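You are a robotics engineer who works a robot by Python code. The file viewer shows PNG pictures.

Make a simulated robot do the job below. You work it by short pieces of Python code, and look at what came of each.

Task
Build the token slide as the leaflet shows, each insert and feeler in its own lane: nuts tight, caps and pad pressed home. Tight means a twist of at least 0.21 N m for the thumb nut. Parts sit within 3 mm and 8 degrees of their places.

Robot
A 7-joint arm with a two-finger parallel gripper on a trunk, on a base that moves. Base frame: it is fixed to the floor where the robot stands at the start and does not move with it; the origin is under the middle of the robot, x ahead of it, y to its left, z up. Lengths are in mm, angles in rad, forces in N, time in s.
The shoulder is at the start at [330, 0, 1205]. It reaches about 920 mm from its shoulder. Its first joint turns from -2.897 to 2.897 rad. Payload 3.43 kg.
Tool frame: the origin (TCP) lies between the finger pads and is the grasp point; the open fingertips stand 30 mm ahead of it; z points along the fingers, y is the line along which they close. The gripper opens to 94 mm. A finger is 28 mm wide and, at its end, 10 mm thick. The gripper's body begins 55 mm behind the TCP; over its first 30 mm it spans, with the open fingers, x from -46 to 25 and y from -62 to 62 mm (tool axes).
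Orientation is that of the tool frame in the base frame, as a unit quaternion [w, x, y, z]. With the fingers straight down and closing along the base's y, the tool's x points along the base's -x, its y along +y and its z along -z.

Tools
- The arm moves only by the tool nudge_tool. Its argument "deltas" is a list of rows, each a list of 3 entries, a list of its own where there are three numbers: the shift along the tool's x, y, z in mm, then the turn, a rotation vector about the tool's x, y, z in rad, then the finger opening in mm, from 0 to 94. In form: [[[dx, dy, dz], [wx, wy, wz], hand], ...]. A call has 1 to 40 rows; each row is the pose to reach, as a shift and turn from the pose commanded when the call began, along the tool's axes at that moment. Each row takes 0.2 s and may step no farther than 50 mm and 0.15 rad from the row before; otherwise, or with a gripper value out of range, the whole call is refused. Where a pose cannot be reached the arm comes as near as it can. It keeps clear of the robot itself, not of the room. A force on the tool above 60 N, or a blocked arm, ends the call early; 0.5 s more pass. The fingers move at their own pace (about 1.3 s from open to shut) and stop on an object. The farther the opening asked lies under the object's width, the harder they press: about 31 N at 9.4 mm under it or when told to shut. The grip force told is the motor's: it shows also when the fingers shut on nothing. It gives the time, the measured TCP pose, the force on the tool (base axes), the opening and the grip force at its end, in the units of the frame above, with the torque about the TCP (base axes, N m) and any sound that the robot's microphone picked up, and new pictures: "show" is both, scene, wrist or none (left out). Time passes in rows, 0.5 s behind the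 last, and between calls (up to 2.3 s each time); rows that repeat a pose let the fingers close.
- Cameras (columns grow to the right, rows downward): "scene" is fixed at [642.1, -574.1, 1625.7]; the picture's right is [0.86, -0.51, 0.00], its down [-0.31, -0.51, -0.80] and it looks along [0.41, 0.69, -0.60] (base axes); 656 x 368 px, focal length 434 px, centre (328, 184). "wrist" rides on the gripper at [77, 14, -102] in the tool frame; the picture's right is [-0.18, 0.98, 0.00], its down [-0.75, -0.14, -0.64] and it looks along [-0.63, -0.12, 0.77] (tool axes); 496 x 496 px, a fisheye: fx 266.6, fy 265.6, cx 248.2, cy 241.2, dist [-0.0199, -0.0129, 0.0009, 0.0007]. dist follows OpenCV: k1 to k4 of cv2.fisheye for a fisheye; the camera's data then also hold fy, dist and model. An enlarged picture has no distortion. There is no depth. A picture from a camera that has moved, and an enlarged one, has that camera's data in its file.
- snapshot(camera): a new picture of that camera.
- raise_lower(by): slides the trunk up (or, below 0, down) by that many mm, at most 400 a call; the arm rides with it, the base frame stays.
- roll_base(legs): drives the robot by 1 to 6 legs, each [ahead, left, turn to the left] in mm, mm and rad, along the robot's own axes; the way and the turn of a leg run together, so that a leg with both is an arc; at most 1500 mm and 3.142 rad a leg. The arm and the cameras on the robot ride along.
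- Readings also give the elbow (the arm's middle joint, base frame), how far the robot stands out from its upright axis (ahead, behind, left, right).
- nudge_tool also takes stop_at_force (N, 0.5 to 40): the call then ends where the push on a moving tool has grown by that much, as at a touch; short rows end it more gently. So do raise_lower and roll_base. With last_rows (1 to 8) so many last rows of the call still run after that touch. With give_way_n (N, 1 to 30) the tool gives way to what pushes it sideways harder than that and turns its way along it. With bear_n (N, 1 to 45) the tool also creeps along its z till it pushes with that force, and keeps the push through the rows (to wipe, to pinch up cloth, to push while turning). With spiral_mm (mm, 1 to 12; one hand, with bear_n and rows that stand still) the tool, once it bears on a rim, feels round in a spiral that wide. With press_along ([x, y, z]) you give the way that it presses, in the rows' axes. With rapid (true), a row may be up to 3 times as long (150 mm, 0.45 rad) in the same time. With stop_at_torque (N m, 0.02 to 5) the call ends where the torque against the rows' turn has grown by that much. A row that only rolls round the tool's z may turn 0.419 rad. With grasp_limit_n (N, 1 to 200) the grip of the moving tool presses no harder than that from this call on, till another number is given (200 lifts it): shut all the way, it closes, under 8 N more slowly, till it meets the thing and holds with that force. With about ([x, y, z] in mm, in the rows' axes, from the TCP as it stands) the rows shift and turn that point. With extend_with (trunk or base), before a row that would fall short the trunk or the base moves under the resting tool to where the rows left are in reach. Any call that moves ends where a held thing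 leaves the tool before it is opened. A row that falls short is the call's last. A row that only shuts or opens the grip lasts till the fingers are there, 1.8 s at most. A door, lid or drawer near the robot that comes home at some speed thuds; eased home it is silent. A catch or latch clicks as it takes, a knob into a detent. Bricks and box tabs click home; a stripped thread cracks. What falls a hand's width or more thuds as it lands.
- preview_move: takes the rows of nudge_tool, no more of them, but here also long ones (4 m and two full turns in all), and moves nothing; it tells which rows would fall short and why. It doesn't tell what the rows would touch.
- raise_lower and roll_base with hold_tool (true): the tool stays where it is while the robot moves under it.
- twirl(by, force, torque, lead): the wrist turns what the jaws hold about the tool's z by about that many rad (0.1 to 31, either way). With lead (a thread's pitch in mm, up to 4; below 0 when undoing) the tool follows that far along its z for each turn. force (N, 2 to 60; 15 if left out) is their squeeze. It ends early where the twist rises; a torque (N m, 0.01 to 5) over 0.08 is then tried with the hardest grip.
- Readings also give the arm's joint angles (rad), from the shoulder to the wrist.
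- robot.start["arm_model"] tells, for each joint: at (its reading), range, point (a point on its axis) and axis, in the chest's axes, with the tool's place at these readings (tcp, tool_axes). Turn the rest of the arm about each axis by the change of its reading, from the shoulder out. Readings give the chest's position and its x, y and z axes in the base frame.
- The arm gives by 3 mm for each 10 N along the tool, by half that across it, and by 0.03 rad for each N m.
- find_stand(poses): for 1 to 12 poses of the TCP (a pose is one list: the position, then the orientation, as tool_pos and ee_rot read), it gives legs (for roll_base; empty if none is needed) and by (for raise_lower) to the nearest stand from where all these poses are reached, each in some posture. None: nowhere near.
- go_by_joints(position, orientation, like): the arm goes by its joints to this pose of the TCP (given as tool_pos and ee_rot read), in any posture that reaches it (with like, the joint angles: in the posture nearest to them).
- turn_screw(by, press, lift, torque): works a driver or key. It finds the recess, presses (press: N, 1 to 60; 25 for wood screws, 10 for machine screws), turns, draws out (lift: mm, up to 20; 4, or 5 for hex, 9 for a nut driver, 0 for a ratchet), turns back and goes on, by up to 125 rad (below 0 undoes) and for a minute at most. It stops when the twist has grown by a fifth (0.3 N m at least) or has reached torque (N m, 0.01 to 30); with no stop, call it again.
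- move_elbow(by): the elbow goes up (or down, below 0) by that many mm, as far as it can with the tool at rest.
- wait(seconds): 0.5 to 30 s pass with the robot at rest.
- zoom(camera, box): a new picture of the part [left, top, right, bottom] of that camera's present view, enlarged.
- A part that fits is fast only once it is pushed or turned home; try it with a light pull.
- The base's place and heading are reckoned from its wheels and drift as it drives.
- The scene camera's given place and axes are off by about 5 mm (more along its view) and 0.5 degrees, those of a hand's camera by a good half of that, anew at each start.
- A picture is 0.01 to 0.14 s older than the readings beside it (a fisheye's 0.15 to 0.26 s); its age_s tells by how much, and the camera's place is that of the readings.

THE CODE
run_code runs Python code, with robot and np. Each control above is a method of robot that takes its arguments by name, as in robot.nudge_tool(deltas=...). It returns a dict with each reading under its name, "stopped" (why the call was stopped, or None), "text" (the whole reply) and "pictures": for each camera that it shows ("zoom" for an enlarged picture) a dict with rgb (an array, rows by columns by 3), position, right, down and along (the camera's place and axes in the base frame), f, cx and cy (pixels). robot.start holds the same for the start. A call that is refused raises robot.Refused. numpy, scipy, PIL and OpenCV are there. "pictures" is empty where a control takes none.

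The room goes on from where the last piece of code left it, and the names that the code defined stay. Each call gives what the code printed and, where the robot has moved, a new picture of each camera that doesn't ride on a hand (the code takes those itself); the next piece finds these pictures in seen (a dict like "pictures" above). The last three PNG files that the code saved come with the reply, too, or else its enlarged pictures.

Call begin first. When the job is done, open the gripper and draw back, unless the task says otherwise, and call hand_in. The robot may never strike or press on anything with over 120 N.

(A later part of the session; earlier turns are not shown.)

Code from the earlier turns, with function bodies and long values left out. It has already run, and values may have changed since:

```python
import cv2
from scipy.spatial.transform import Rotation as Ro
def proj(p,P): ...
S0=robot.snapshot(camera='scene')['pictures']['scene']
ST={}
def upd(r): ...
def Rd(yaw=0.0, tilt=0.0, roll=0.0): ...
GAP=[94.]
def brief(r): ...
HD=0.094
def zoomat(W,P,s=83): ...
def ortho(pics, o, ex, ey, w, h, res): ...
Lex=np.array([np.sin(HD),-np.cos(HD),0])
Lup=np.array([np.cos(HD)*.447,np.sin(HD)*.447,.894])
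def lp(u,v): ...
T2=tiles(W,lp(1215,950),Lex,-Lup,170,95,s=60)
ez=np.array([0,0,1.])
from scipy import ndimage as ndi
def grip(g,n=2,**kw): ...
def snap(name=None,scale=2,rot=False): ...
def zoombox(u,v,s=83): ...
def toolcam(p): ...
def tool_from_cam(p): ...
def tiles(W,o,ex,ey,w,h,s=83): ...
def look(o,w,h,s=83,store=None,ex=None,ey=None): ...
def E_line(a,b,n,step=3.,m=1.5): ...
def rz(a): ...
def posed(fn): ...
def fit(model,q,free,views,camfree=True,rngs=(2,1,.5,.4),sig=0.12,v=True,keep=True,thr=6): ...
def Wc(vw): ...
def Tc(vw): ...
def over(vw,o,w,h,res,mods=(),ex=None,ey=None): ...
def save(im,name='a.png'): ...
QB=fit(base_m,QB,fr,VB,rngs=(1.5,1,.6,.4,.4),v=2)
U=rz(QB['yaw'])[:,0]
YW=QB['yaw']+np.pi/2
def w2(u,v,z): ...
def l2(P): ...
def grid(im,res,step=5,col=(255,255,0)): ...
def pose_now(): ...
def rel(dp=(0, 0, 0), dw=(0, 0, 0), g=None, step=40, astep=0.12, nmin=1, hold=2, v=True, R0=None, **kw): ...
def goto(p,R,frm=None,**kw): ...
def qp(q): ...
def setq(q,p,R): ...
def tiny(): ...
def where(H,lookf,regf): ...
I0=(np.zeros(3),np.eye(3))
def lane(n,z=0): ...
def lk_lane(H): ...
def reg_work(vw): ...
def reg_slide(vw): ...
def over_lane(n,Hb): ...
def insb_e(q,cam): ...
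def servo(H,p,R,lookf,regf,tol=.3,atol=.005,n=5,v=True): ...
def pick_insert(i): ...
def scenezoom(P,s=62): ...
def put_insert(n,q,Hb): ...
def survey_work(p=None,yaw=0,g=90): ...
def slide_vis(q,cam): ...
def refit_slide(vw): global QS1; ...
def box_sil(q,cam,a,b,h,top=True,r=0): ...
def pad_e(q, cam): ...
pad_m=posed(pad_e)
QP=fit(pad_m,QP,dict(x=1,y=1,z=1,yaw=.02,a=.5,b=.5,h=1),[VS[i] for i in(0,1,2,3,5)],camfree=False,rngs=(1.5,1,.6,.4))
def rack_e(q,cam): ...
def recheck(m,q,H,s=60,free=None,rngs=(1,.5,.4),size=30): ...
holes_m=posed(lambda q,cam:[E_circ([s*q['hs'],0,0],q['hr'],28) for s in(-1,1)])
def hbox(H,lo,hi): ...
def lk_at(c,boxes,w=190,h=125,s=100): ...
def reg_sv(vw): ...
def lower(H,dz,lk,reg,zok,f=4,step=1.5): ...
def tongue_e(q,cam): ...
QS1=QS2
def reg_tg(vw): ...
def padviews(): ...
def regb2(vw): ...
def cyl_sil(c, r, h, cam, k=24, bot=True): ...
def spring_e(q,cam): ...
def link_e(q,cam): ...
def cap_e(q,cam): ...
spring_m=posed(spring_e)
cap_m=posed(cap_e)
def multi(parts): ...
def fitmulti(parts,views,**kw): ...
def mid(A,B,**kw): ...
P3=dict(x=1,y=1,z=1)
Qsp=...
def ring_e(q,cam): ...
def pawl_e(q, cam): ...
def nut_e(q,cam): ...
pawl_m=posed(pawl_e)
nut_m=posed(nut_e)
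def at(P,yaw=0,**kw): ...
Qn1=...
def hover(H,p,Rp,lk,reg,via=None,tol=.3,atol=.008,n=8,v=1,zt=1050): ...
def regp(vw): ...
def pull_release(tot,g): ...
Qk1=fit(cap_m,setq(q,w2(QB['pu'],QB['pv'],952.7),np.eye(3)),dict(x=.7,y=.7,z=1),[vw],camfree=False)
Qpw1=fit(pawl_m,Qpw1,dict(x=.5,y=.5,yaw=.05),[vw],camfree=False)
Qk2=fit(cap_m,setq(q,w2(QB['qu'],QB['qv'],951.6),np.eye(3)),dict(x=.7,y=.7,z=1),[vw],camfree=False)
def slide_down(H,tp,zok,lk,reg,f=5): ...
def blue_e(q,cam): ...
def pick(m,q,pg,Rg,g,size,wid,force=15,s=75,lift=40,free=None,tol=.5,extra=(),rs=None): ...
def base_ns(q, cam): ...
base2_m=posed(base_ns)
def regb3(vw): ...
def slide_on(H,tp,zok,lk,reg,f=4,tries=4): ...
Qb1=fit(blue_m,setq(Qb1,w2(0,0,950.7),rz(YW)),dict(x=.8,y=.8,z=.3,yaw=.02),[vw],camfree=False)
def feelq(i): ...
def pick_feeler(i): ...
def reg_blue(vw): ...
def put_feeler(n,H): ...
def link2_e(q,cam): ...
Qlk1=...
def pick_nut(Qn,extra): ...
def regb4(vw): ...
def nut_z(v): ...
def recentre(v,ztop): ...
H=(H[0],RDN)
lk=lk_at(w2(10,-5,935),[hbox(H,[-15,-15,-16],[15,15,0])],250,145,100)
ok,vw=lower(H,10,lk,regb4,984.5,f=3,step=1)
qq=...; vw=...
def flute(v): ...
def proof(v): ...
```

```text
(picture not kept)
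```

```python
def flute_tool(zt=22.3):
    W=snap();tw=toolcam(W);u,v=proj(tw,[0,0,zt])[0];Z=toolcam(zoombox(u,v,70))
    return ortho([Z],[0,0,zt],[0,-1,0],[1,0,0],40,40,12)
recentre(-QB['vs'],979)
f0=flute(-QB['vs'])
r=grip(0,3);print(brief(r));A=flute_tool()
r=upd(robot.nudge_tool(deltas=[[[0,0,0],[0,0,.13*(i+1)/6],0] for i in range(6)],stop_at_torque=0.3));print(brief(r));B=flute_tool()
for k in range(3): print(upd(robot.wait(seconds=.5))['ft_torque'])
save(np.hstack([A,B,cv2.absdiff(A,B)]))
```

```text
off[1] u,v,z [ 0.07 -0.22 -0.56] mrad [-3.    2.79  1.06]
t=1183.9 p=[926.9, 409.4, 1002.9] q=[0.001, -0.047, 0.999, -0.002] F=[0.15, -0.46, 1.45] T=[-0.02, 0.0, 0.01] gap=28.4 gf=31.4 stop=None j=[-1.834, 1.264, 1.831, 1.843, -1.204, -1.4, -0.161]
t=1185.8 p=[926.5, 409.4, 1002.7] q=[0.002, 0.014, 1.0, -0.002] F=[0.9, -2.6, 3.0] T=[-0.01, -0.04, 0.09] gap=28.2 gf=30.9 stop=None j=[-1.833, 1.276, 1.841, 1.843, -1.213, -1.384, -0.042]
[0.03, -0.07, 0.03]
[-0.06, 0.03, 0.02]
[0.05, -0.02, 0.02]
at 1187 s; pictures: scene, a.png
```

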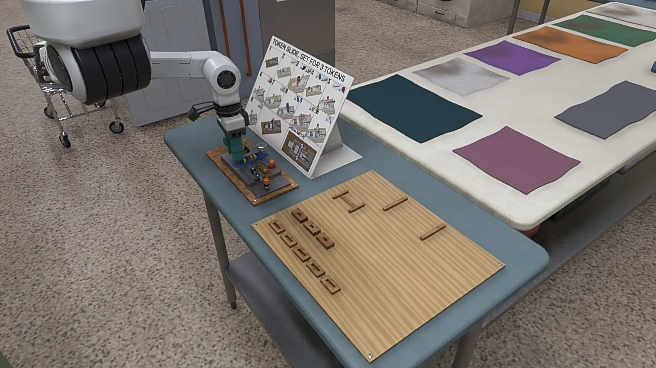

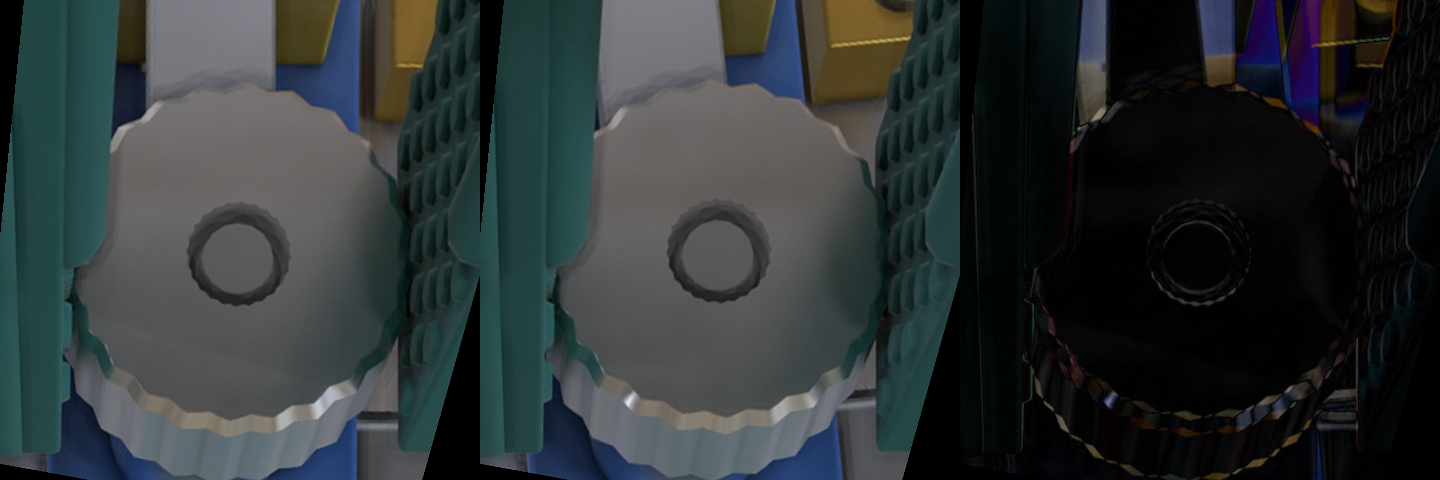

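```python
def phase(im):
    g=im.astype(np.float32).mean(2)
    # hole centre
    best=None
    a=np.linspace(0,2*np.pi,90,endpoint=False)
    for cx in np.arange(228,252,1.):
        for cy in np.arange(235,270,1.):
            s=ndi.map_coordinates(g,[cy+54*np.sin(a),cx+54*np.cos(a)],order=1).mean()-ndi.map_coordinates(g,[cy+49*np.sin(a),cx+49*np.cos(a)],order=1).mean()
            if best is None or s>best[0]:best=(s,cx,cy)
    _,cx,cy=best;out=[]
    for a0,rs in((-np.pi/2,(167,170,173)),(np.pi/2,(157,160,163))):
        a=a0+np.linspace(-.5236,.5236,160,endpoint=False);S=0
        for rr in rs:
            I=ndi.map_coordinates(g,[cy+rr*np.sin(a),cx+rr*np.cos(a)],order=1);S+=((I-I.mean())*np.exp(24j*a)).sum()
        out.append(round(np.angle(S)/24,3))
    return cx,cy,out
print(phase(A),phase(B),phase(flute_tool()))
grip(44,2);upd(robot.nudge_tool(deltas=[[[0,0,0],[0,0,-.12],44]]*3))
f1=flute(-QB['vs']);print(f0,f1);tiny()
```

```text
(np.float64(238.0), np.float64(254.0), [np.float64(0.052), np.float64(-0.07)]) (np.float64(238.0), np.float64(251.0), [np.float64(-0.038), np.float64(0.093)]) (np.float64(239.0), np.float64(248.0), [np.float64(-0.075), np.float64(0.074)])
(np.float64(0.053797299225637474), np.float64(5234.699302745888)) (np.float64(0.050820327726281284), np.float64(4718.871081794298))
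at 1189 s; pictures: scene, t.png
```

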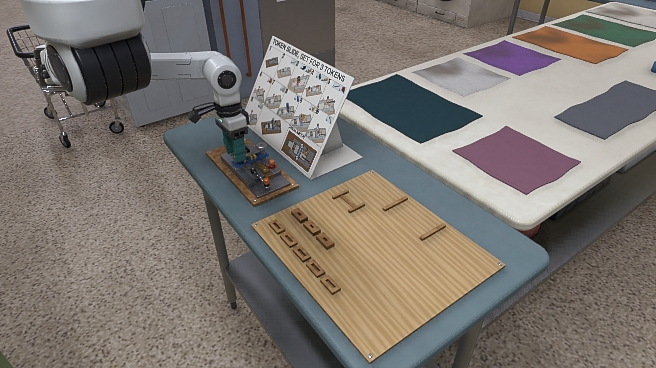

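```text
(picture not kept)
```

```python
def recentre(v,ztop,dy=0,dep=22.3):
    if ST['elbow'][2]<1250: upd(robot.move_elbow(by=1285-ST['elbow'][2]))
    l=lk_at(w2(10,0,935),[([-16,-16,20],[16,16,40])],250,145,100)
    servo(I0,w2(0,v,ztop+dep),Rd(YW+dy),l,regb4,tol=.4,atol=.02,n=4)
def turn(a,stop,n=6):
    p0,R0=pose_now()
    r=upd(robot.nudge_tool(deltas=[[[0,0,0],[0,0,a*(i+1)/n],0] for i in range(n)],stop_at_torque=stop))
    T=[r['ft_torque'][2]]+[upd(robot.wait(seconds=.5))['ft_torque'][2] for _ in range(3)]
    p1,R1=pose_now();print('turned',round(Ro.from_matrix(R0.T@R1).as_rotvec()[2],3),'T',T,'gap',r['finger_gap'],'F',r['contact_force'],'ph',phase(flute_tool(21))[2],r['stopped'],[l for l in r['text'].split('\n') if 'heard' in l])
    return r
recentre(-QB['vs'],979,-0.228,21)
r=grip(0,3);print(brief(r),phase(flute_tool(21)))
for k in range(3):
    r=turn(.13,.25)
    if r['stopped']:break
tiny()
```

```text
off[2] u,v,z [ 0.19 -0.02  0.13] mrad [-4.84  1.04 -6.74]
t=1192.5 p=[927.2, 409.2, 1001.6] q=[0.0, 0.061, 0.998, 0.0] F=[-0.43, -0.54, 0.0] T=[0.03, -0.01, 0.02] gap=27.9 gf=31.3 stop=None j=[-1.827, 1.279, 1.85, 1.843, -1.208, -1.379, 0.047] (np.float64(240.0), np.float64(238.0), [np.float64(0.091), np.float64(-0.029)])
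turned 0.009 T [-0.11, -0.12, -0.05, -0.05] gap 27.9 F [0.8, 1.0, -0.2] ph [np.float64(0.093), np.float64(-0.034)] stopped in row 3: the torque grew by the amount asked; the commanded pose is now the measured one []
at 1195 s; pictures: scene, t.png
```

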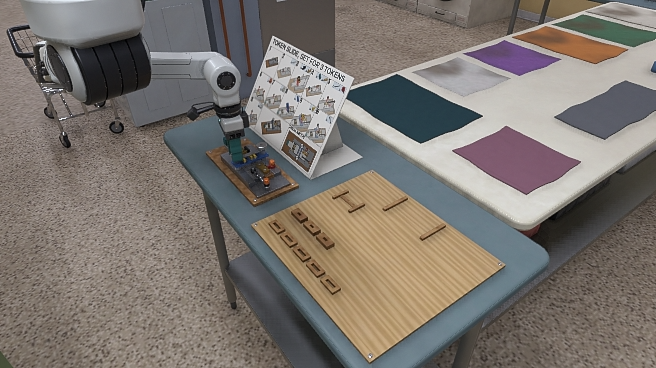

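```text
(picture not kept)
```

```python
def Tz(n=6): return float(np.mean([upd(robot.wait(seconds=.5))['ft_torque'][2] for _ in range(n)]))
grip(40,2);r=grip(0,3);print('gap',r['finger_gap'],'T0',round(Tz(),3))
r=turn(.06,.27,n=30)
print(round(Tz(),3));tiny()
```

```text
gap 27.9 T0 0.022
turned 0.056 T [0.24, 0.14, 0.11, 0.09] gap 27.9 F [2.6, 1.1, -0.1] ph [np.float64(0.094), np.float64(-0.038)] None []
0.098
at 1215 s; pictures: scene, t.png
```

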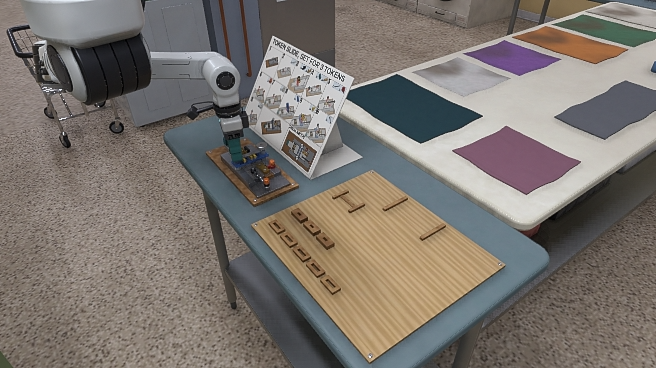

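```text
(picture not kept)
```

```python
r=grip(44,2);print([l for l in r['text'].split('\n') if 'heard' in l])
rel([0,0,30],step=10,hold=0,v=False)
goto(w2(0,QB['vs'],1032),Rd(YW),hold=1,v=False)
goto(w2(0,QB['vs'],1008),Rd(YW),step=8,hold=1,v=False)
recentre(QB['vs'],979,0,21)
fN=flute(QB['vs']);print(fN)
# near nut: world flute phase 0.051 was held on flats at yaw -0.228
dy=(-0.228+(fN[0]-0.051)+.1309)%.2618-.1309;print(dy)
recentre(QB['vs'],979,dy,21)
r=grip(0,3);print('gap',r['finger_gap'],'T',r['ft_torque'],phase(flute_tool(21)));tiny()
```

```text
[]
  off[2] u,v,z [0.21 0.07 0.05] mrad [ 1.01 -4.25  3.79]
(np.float64(-0.01579594637356215), np.float64(3534.303299372448))
-0.03299594637356218
  off[4] u,v,z [ 0.01 -0.54 -0.09] mrad [-4.66  0.5  -2.81]
gap 27.8 T [-0.03, -0.04, 0.03] (np.float64(240.0), np.float64(252.0), [np.float64(0.093), np.float64(-0.021)])
at 1226 s; pictures: scene, t.png
```

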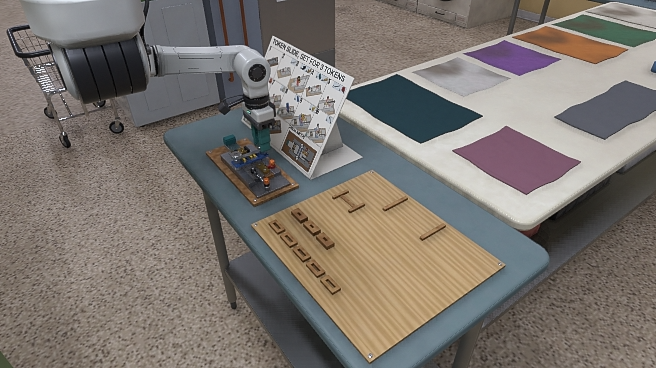

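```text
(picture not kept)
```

```python
print('T0',round(Tz(3),3))
r=turn(.13,.26);tiny()
```

```text
T0 0.0
turned 0.009 T [-0.21, -0.08, -0.08, -0.01] gap 27.8 F [2.4, 2.1, -0.6] ph [np.float64(0.099), np.float64(-0.014)] stopped in row 3: the torque grew by the amount asked; the commanded pose is now the measured one []
at 1230 s; pictures: scene, t.png
```

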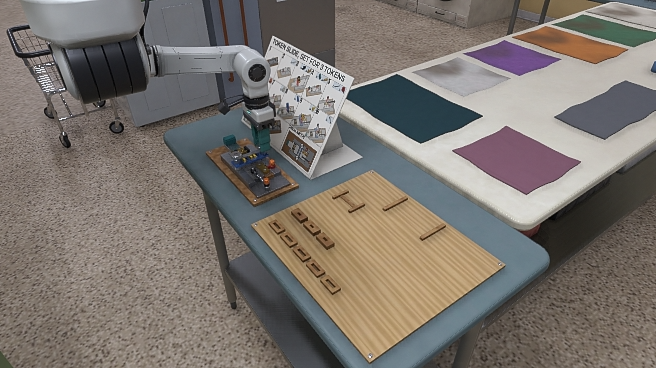

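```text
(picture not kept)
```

```python
r=turn(.04,.33,n=16)
r=grip(44,2);print([l for l in r['text'].split('\n') if 'heard' in l])
rel([0,0,45],step=10,hold=0,v=False)
VF=[]
for p,yaw in [(w2(-10,60,1090),0),(w2(-10,0,1060),0),(w2(30,0,1060),1.4),(w2(-40,0,1060),-1.4)]:
    goto(p,Rd(YW+yaw),g=94,hold=3,v=False);v_=look(w2(-5,0,945),310,145,90,VF);regb4(v_)
print('slide');QS1['pins']=['3'];QS1['lug']=0
def slide_fin(q,cam):
    return [E_line([28,-28,0],[79,-28,0],[0,-1,0],16),E_line([-79,-28,0],[-25,-28,0],[0,-1,0],16),E_line([-79.8,-27,0],[-79.8,27,0],[-1,0,0],14),E_line([79.8,-27,0],[79.8,0,0],[1,0,0],8)]+[E_line([-115,s*16.57,0],[-90,s*16.57,0],[0,s,0],8) for s in(-1,1)]
def rep(n,m,q,fr,views=VF,**kw):
    q=fit(m,q,fr,views,camfree=False,v=0,rngs=(1,.6,.4));print(n,l2(qp(q)),'yaw deg',round(np.degrees((q['yaw']-QB['yaw']+np.pi/4)%(np.pi/2)-np.pi/4),1));return q
F4=dict(x=.7,y=.7,z=.7,yaw=.02)
rep('slide',posed(slide_fin),QS1,F4)
rep('pad',pad_m,setq(QP,w2(-138,1,951.9),rz(QB['yaw'])),F4,VF[:2])
rep('rack',holes_m,setq(dict(hs=15.03,hr=3.77),w2(46.1,12.1,939.6),rz(QB['yaw'])),F4)
rep('pawl',pawl_m,Qpw1,dict(x=.5,y=.5,yaw=.04),VF[:2])
rep('cap1',cap_m,Qk1,P3,VF[:3]);rep('cap2',cap_m,Qk2,P3,VF[:3])
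rep('spring',spring_m,setq(dict(Qsp,foot=0),w2(79.3,-14.4,938.5),rz(QB['yaw'])),F4,VF[:3])
rep('plate',posed(lambda q,cam:[E_line([-50,s*16,0],[50,s*16,0],[0,s,0],24) for s in(-1,1)]+[E_line([s*51,-15,0],[s*51,15,0],[s,0,0],8) for s in(-1,1)]),Qb1,F4,VF[:2])
rep('link',posed(lambda q,cam:[E_line([-22,s*q['b'],q['zb']],[22,s*q['b'],q['zb']],[0,s,0],16) for s in(-1,1)]),Qlk1,F4)
for s_ in(-1,1):rep('nut',nut_m,setq(Qn1,w2(0,s_*40.2,979),rz(QB['yaw'])),P3)
save(over(VF[0],w2(-10,0,945),320,150,4.6))
save(ortho(T2,lp(1215,960),Lex,-Lup,165,80,8),'b.png')
```

```text
turned 0.033 T [0.27, 0.16, 0.09, 0.11] gap 27.8 F [0.3, 3.5, -0.2] ph [np.float64(0.09), np.float64(-0.017)] None []
[]
slide
slide [ -8.17  -0.07 930.12] yaw deg -0.4
pad [-137.83    1.    952.01] yaw deg -0.4
rack [ 46.37  12.06 939.13] yaw deg -0.1
pawl [ 51.49  40.   939.89] yaw deg 0.0
cap1 [ 52.21  40.21 953.07] yaw deg -5.5
cap2 [117.51 -14.11 952.79] yaw deg -5.5
spring [ 79.23 -14.21 938.45] yaw deg 0.2
plate [ -0.03  -0.27 952.13] yaw deg -0.4
link [ -0.37  -0.49 964.71] yaw deg -0.2
nut [  0.04 -40.18 979.28] yaw deg 0.0
nut [  0.04  40.07 979.3 ] yaw deg 0.0
at 1249 s; pictures: scene, a.png, b.png
```

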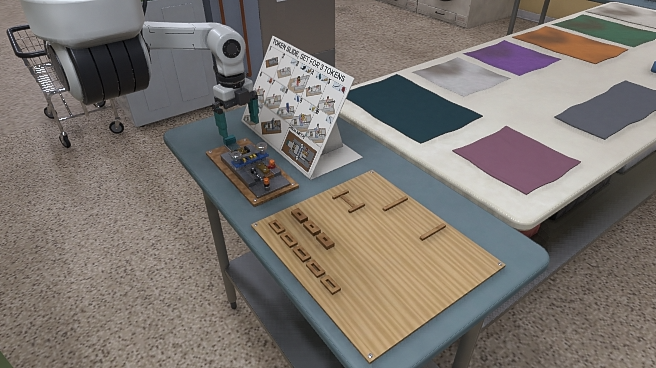

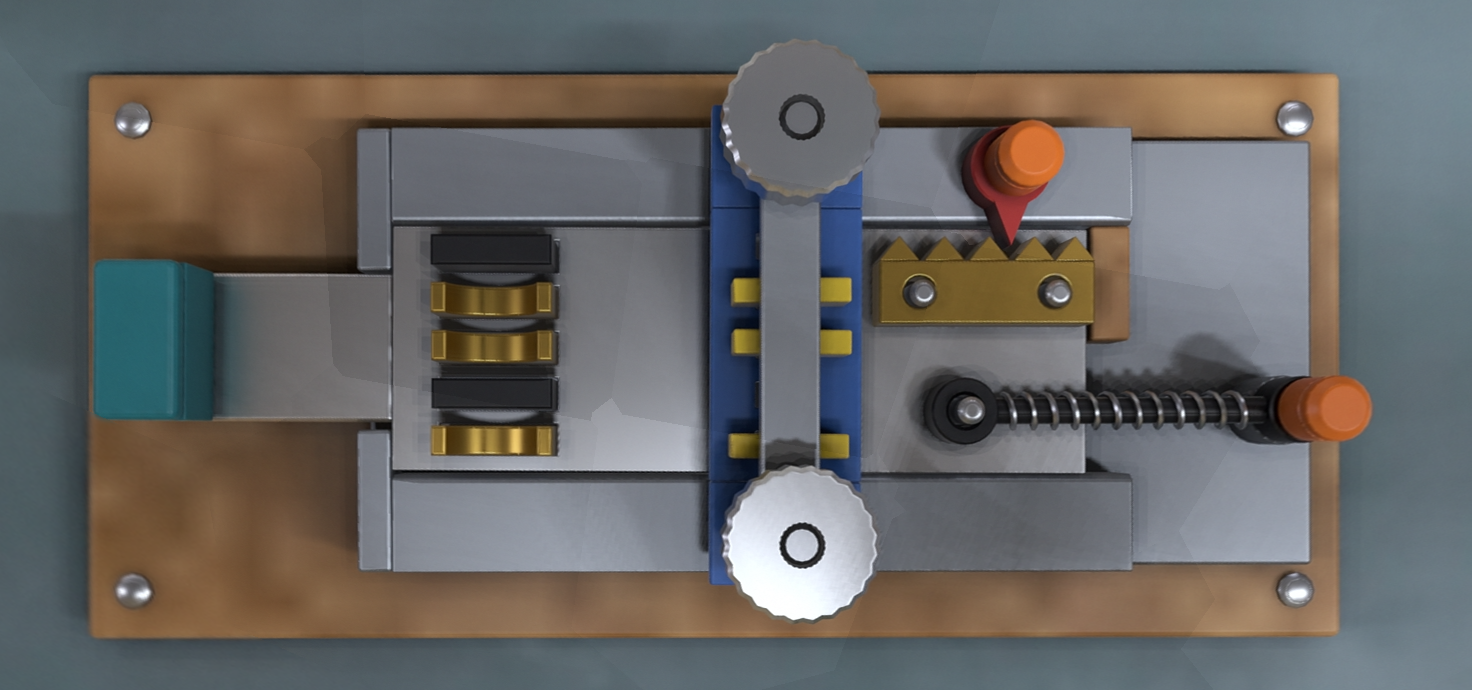

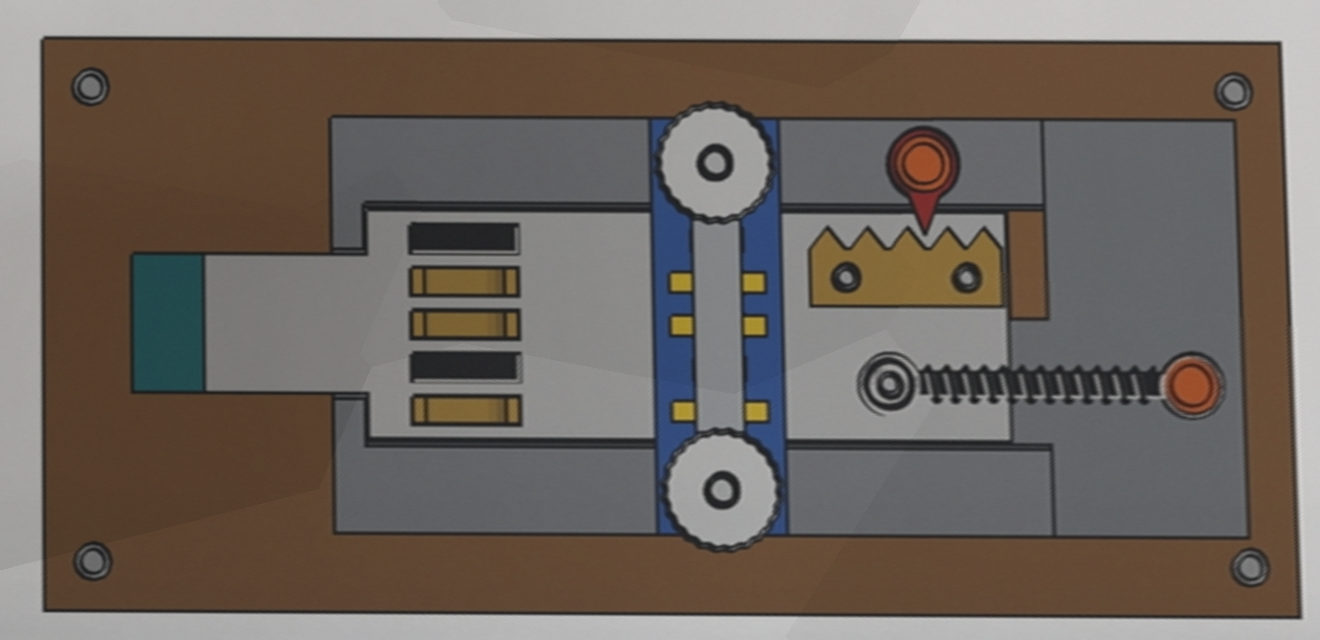

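```python
goto(w2(60,0,1065),Rd(YW),hold=0,v=False)
goto(w2(85,-25,1020),Rd(YW,0.55),hold=4,v=False)
vw=look(w2(50,0,940),230,140,80);fit(base2_m,QB,{},[vw],v=1,rngs=(4,3,2,1,.5))
ims=[]
for c,r_ in((w2(QB['qu'],QB['qv'],940),7),(w2(QB['pu'],QB['pv'],940),7),(w2(0,-40.2,955),9)):
    v2=dict(vw);v2['T']=tiles(vw['W'],c,U,-ez,30,50,45);C=Wc(vw)['position'];d=(c-C)*[1,1,0];d/=np.linalg.norm(d)
    ims.append(grid(over(v2,c-d*r_,36,56,11,ex=np.cross(d,ez),ey=-ez),11,2))
save(np.hstack(ims))
save(scenezoom(w2(50,0,945),48)['rgb'],'b.png')
```

```text
n=211 med=0.080 in=0.74 |
at 1254 s; pictures: scene, a.png, b.png
```

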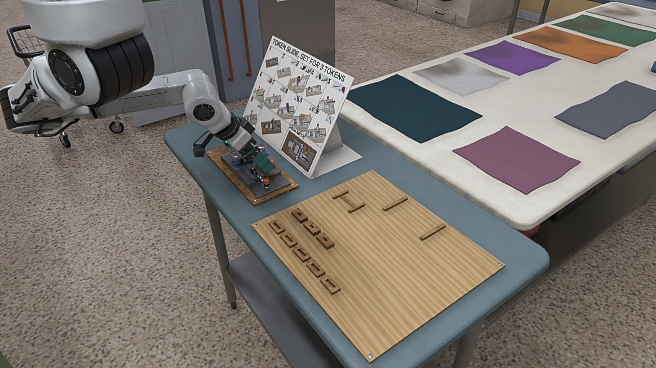

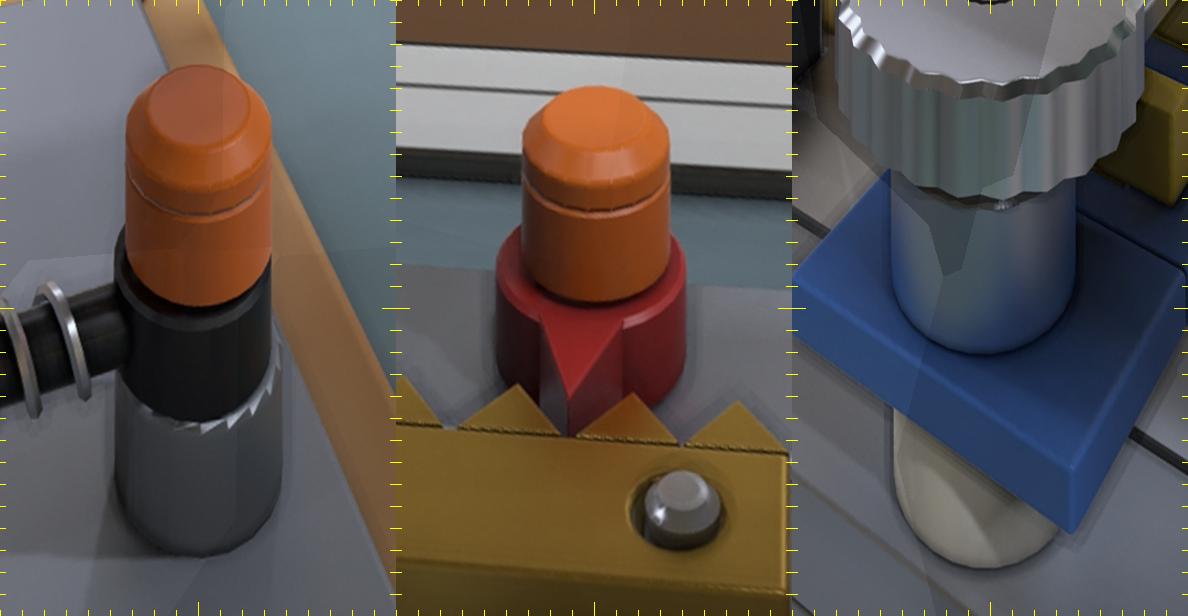

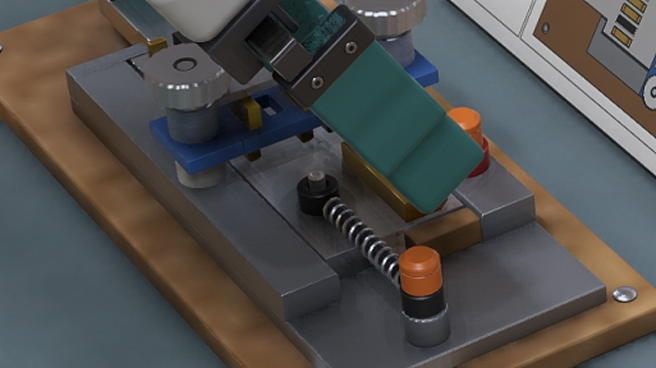

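```python
rel([0,0,40],hold=0,v=False)
def tipz(l):
    vw=l();regb3_(vw);p0,R0=tool_from_cam(Wc(vw));return l2(p0+R0@[0,0,30])
def regb3_(vw): fit(base2_m,QB,{},[vw],v=0,rngs=(2.5,1.5,1,.5))
def capz(u,v,l):
    vw=l();regb3_(vw);vw['T']=[zoomat(vw['W'],w2(u,v,946),45)]
    qq=fit(cap_m,setq(Qk1,w2(u,v,952.3),np.eye(3)),dict(x=.05,y=.05,z=2),[vw],camfree=False,v=0);return round(qq['z'],2)
for n,(u,v) in (('post',(QB['qu'],QB['qv'])),('pawl',(QB['pu'],QB['pv']))):
    l=lk_at(w2(70,0,925),[],190,145,100)
    goto(w2(u,v+5,1050),Rd(YW),g=40,hold=0,v=False)
    goto(w2(u,v+5,1000),Rd(YW),step=15,hold=3,v=False);z0=capz(u,v,l)
    grip(0,2,grasp_limit_n=10)
    servo(I0,w2(u,v,953+30+4),Rd(YW),l,regb3_,tol=1,atol=.03,n=2)
    r=rel([0,0,-9],step=.7,hold=0,stop_at_force=3,v=False);print('touch',tipz(l))
    for d in(3,3,2):
        r=rel([0,0,-d],step=1,hold=3,v=False);print(' press',r['mean force'],tipz(l))
    rel([0,0,8],step=2,hold=0,v=False);rel([0,0,18],step=6,hold=0,v=False);grip(40,2)
    goto(w2(u,v+5,1000),Rd(YW),step=15,hold=3,v=False);print(n,'cap top before',z0,'after',capz(u,v,l))
    rel([0,0,50],hold=0,v=False)
tiny()
```

```text
off[1] u,v,z [ 0.27 -0.2  -0.18] mrad [ 2.58 -0.51  3.59]
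t=1263.3 p=[964.3, 294.1, 984.4] q=[-0.001, -0.046, 0.999, 0.001] F=[-0.6, -0.1, -0.3] T=[-0.01, -0.01, 0.0] gap=0.1 gf=13.2 stop=stopped in row 6: the force on the tool changed by as much as was asked; the commanded pose now lies on the row's line, as far along as the tool got j=[-1.646, 1.145, 1.85, 1.972, -1.065, -1.491, -0.485]
touch [117.26 -14.25 953.94]
 press [1.27, -0.31, 7.8] [116.97 -14.55 953.84]
 press [-1.84, -0.73, 13.27] [116.74 -14.32 953.74]
 press [-0.85, 0.36, 21.28] [116.65 -14.08 953.68]
post cap top before 952.8 after 952.82
  off[1] u,v,z [ 0.44 -0.25 -0.63] mrad [-3.41  3.19 -0.25]
t=1281.6 p=[1011.4, 364.7, 984.7] q=[0.001, -0.048, 0.999, -0.002] F=[-0.1, -0.1, 0.3] T=[-0.03, 0.02, 0.0] gap=0.2 gf=18.4 stop=stopped in row 7: the force on the tool changed by as much as was asked; the commanded pose now lies on the row's line, as far along as the tool got j=[-1.585, 1.155, 1.738, 1.712, -1.134, -1.459, -0.267]
touch [ 52.18  40.16 954.1 ]
 press [-2.27, -1.02, 7.86] [ 51.74  40.54 953.99]
 press [-2.49, -1.2, 12.76] [ 51.4   40.73 954.  ]
 press [-2.52, 0.12, 17.81] [ 51.23  40.59 953.94]
pawl cap top before 953.19 after 953.12
at 1291 s; pictures: scene, t.png
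```

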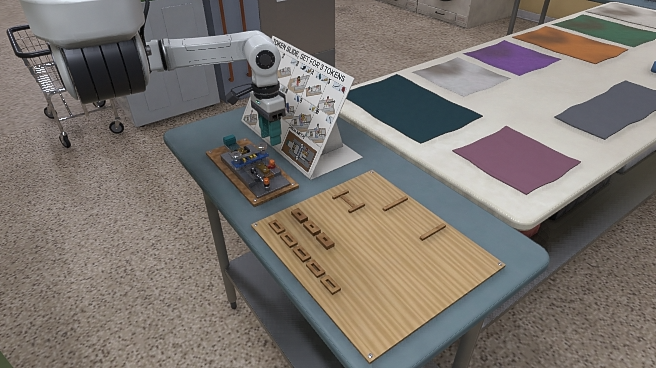

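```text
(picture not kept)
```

```python
goto(w2(-10,60,1100),Rd(YW),g=94,hold=3,v=False)
vw=look(w2(-5,0,945),310,145,90);regb4(vw)
rep('pawl',pawl_m,Qpw1,dict(x=.5,y=.5,yaw=.04),[vw])
save(over(vw,w2(-10,0,945),320,150,4))
goto([1000,200,1200],Rd(HD),hold=0,v=False)
r=goto([960,-20,1230],Rd(HD),hold=3)
S=robot.snapshot(camera='scene')['pictures']['scene']
save(np.hstack([S0['rgb'],S['rgb']]),'b.png')
```

```text
pawl [ 51.5   40.02 939.89] yaw deg 0.1
t=1296.8 p=[961.9, -19.2, 1231.9] q=[0.0, -0.047, 0.999, -0.001] F=[-0.18, -0.32, -0.01] T=[0.0, -0.03, 0.0] gap=94.1 gf=0.1 stop=None j=[-0.632, 1.534, 1.426, 2.211, -1.616, -1.707, -1.663]
at 1297 s; pictures: scene, a.png, b.png
```

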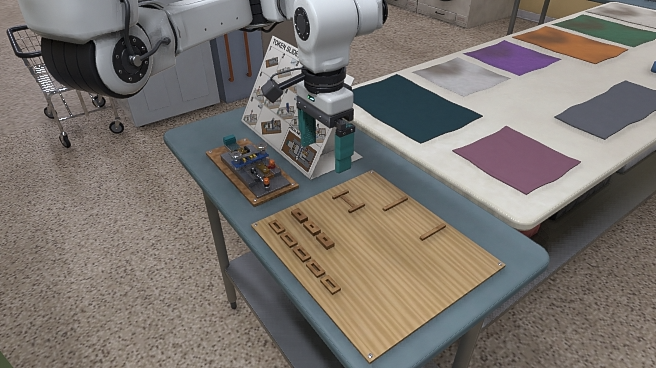

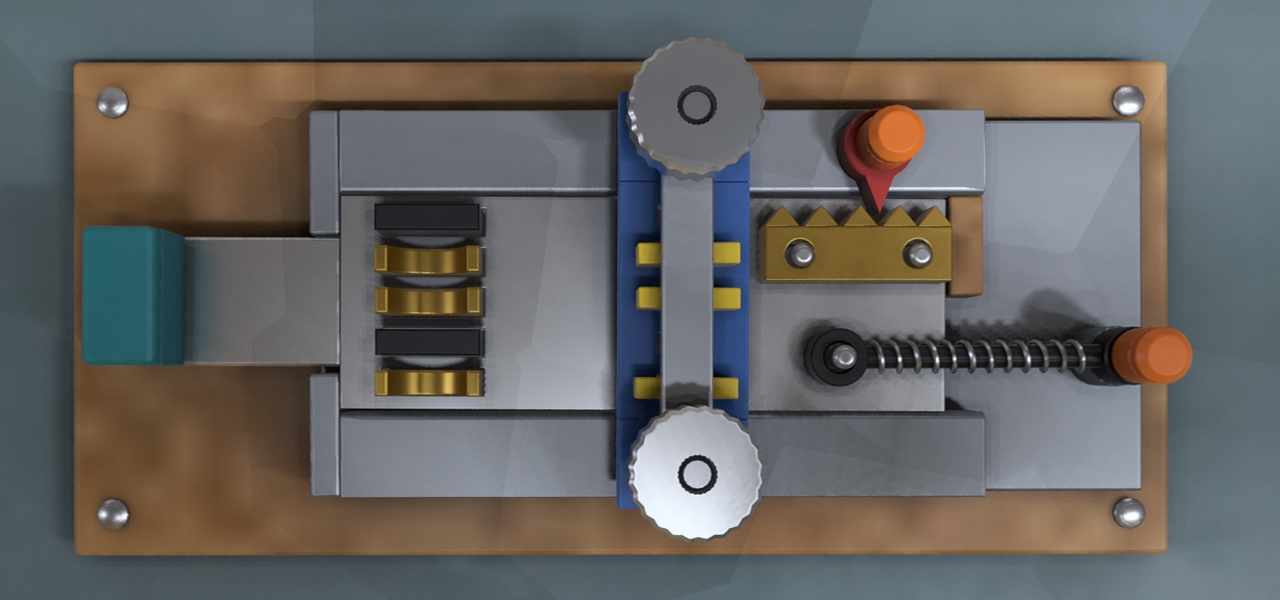

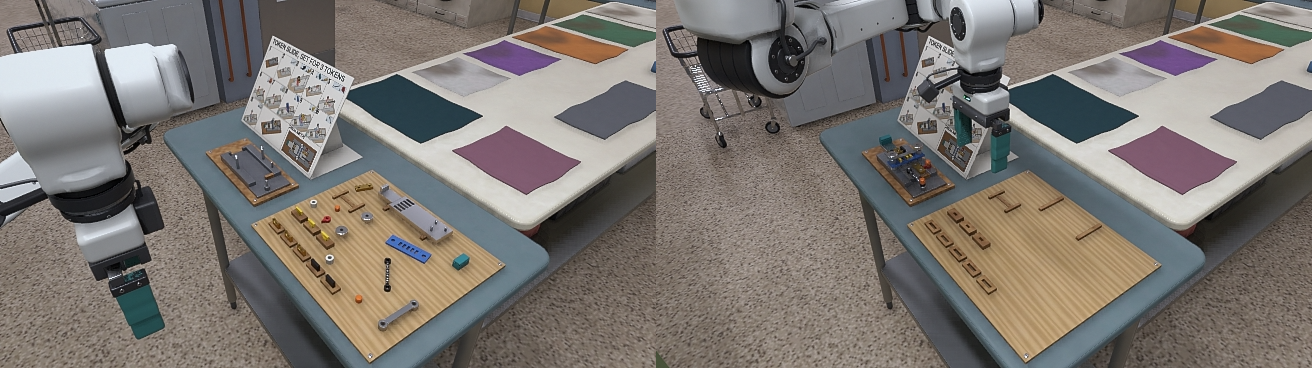

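Request:
hand_in()

```text
Handed in.
```

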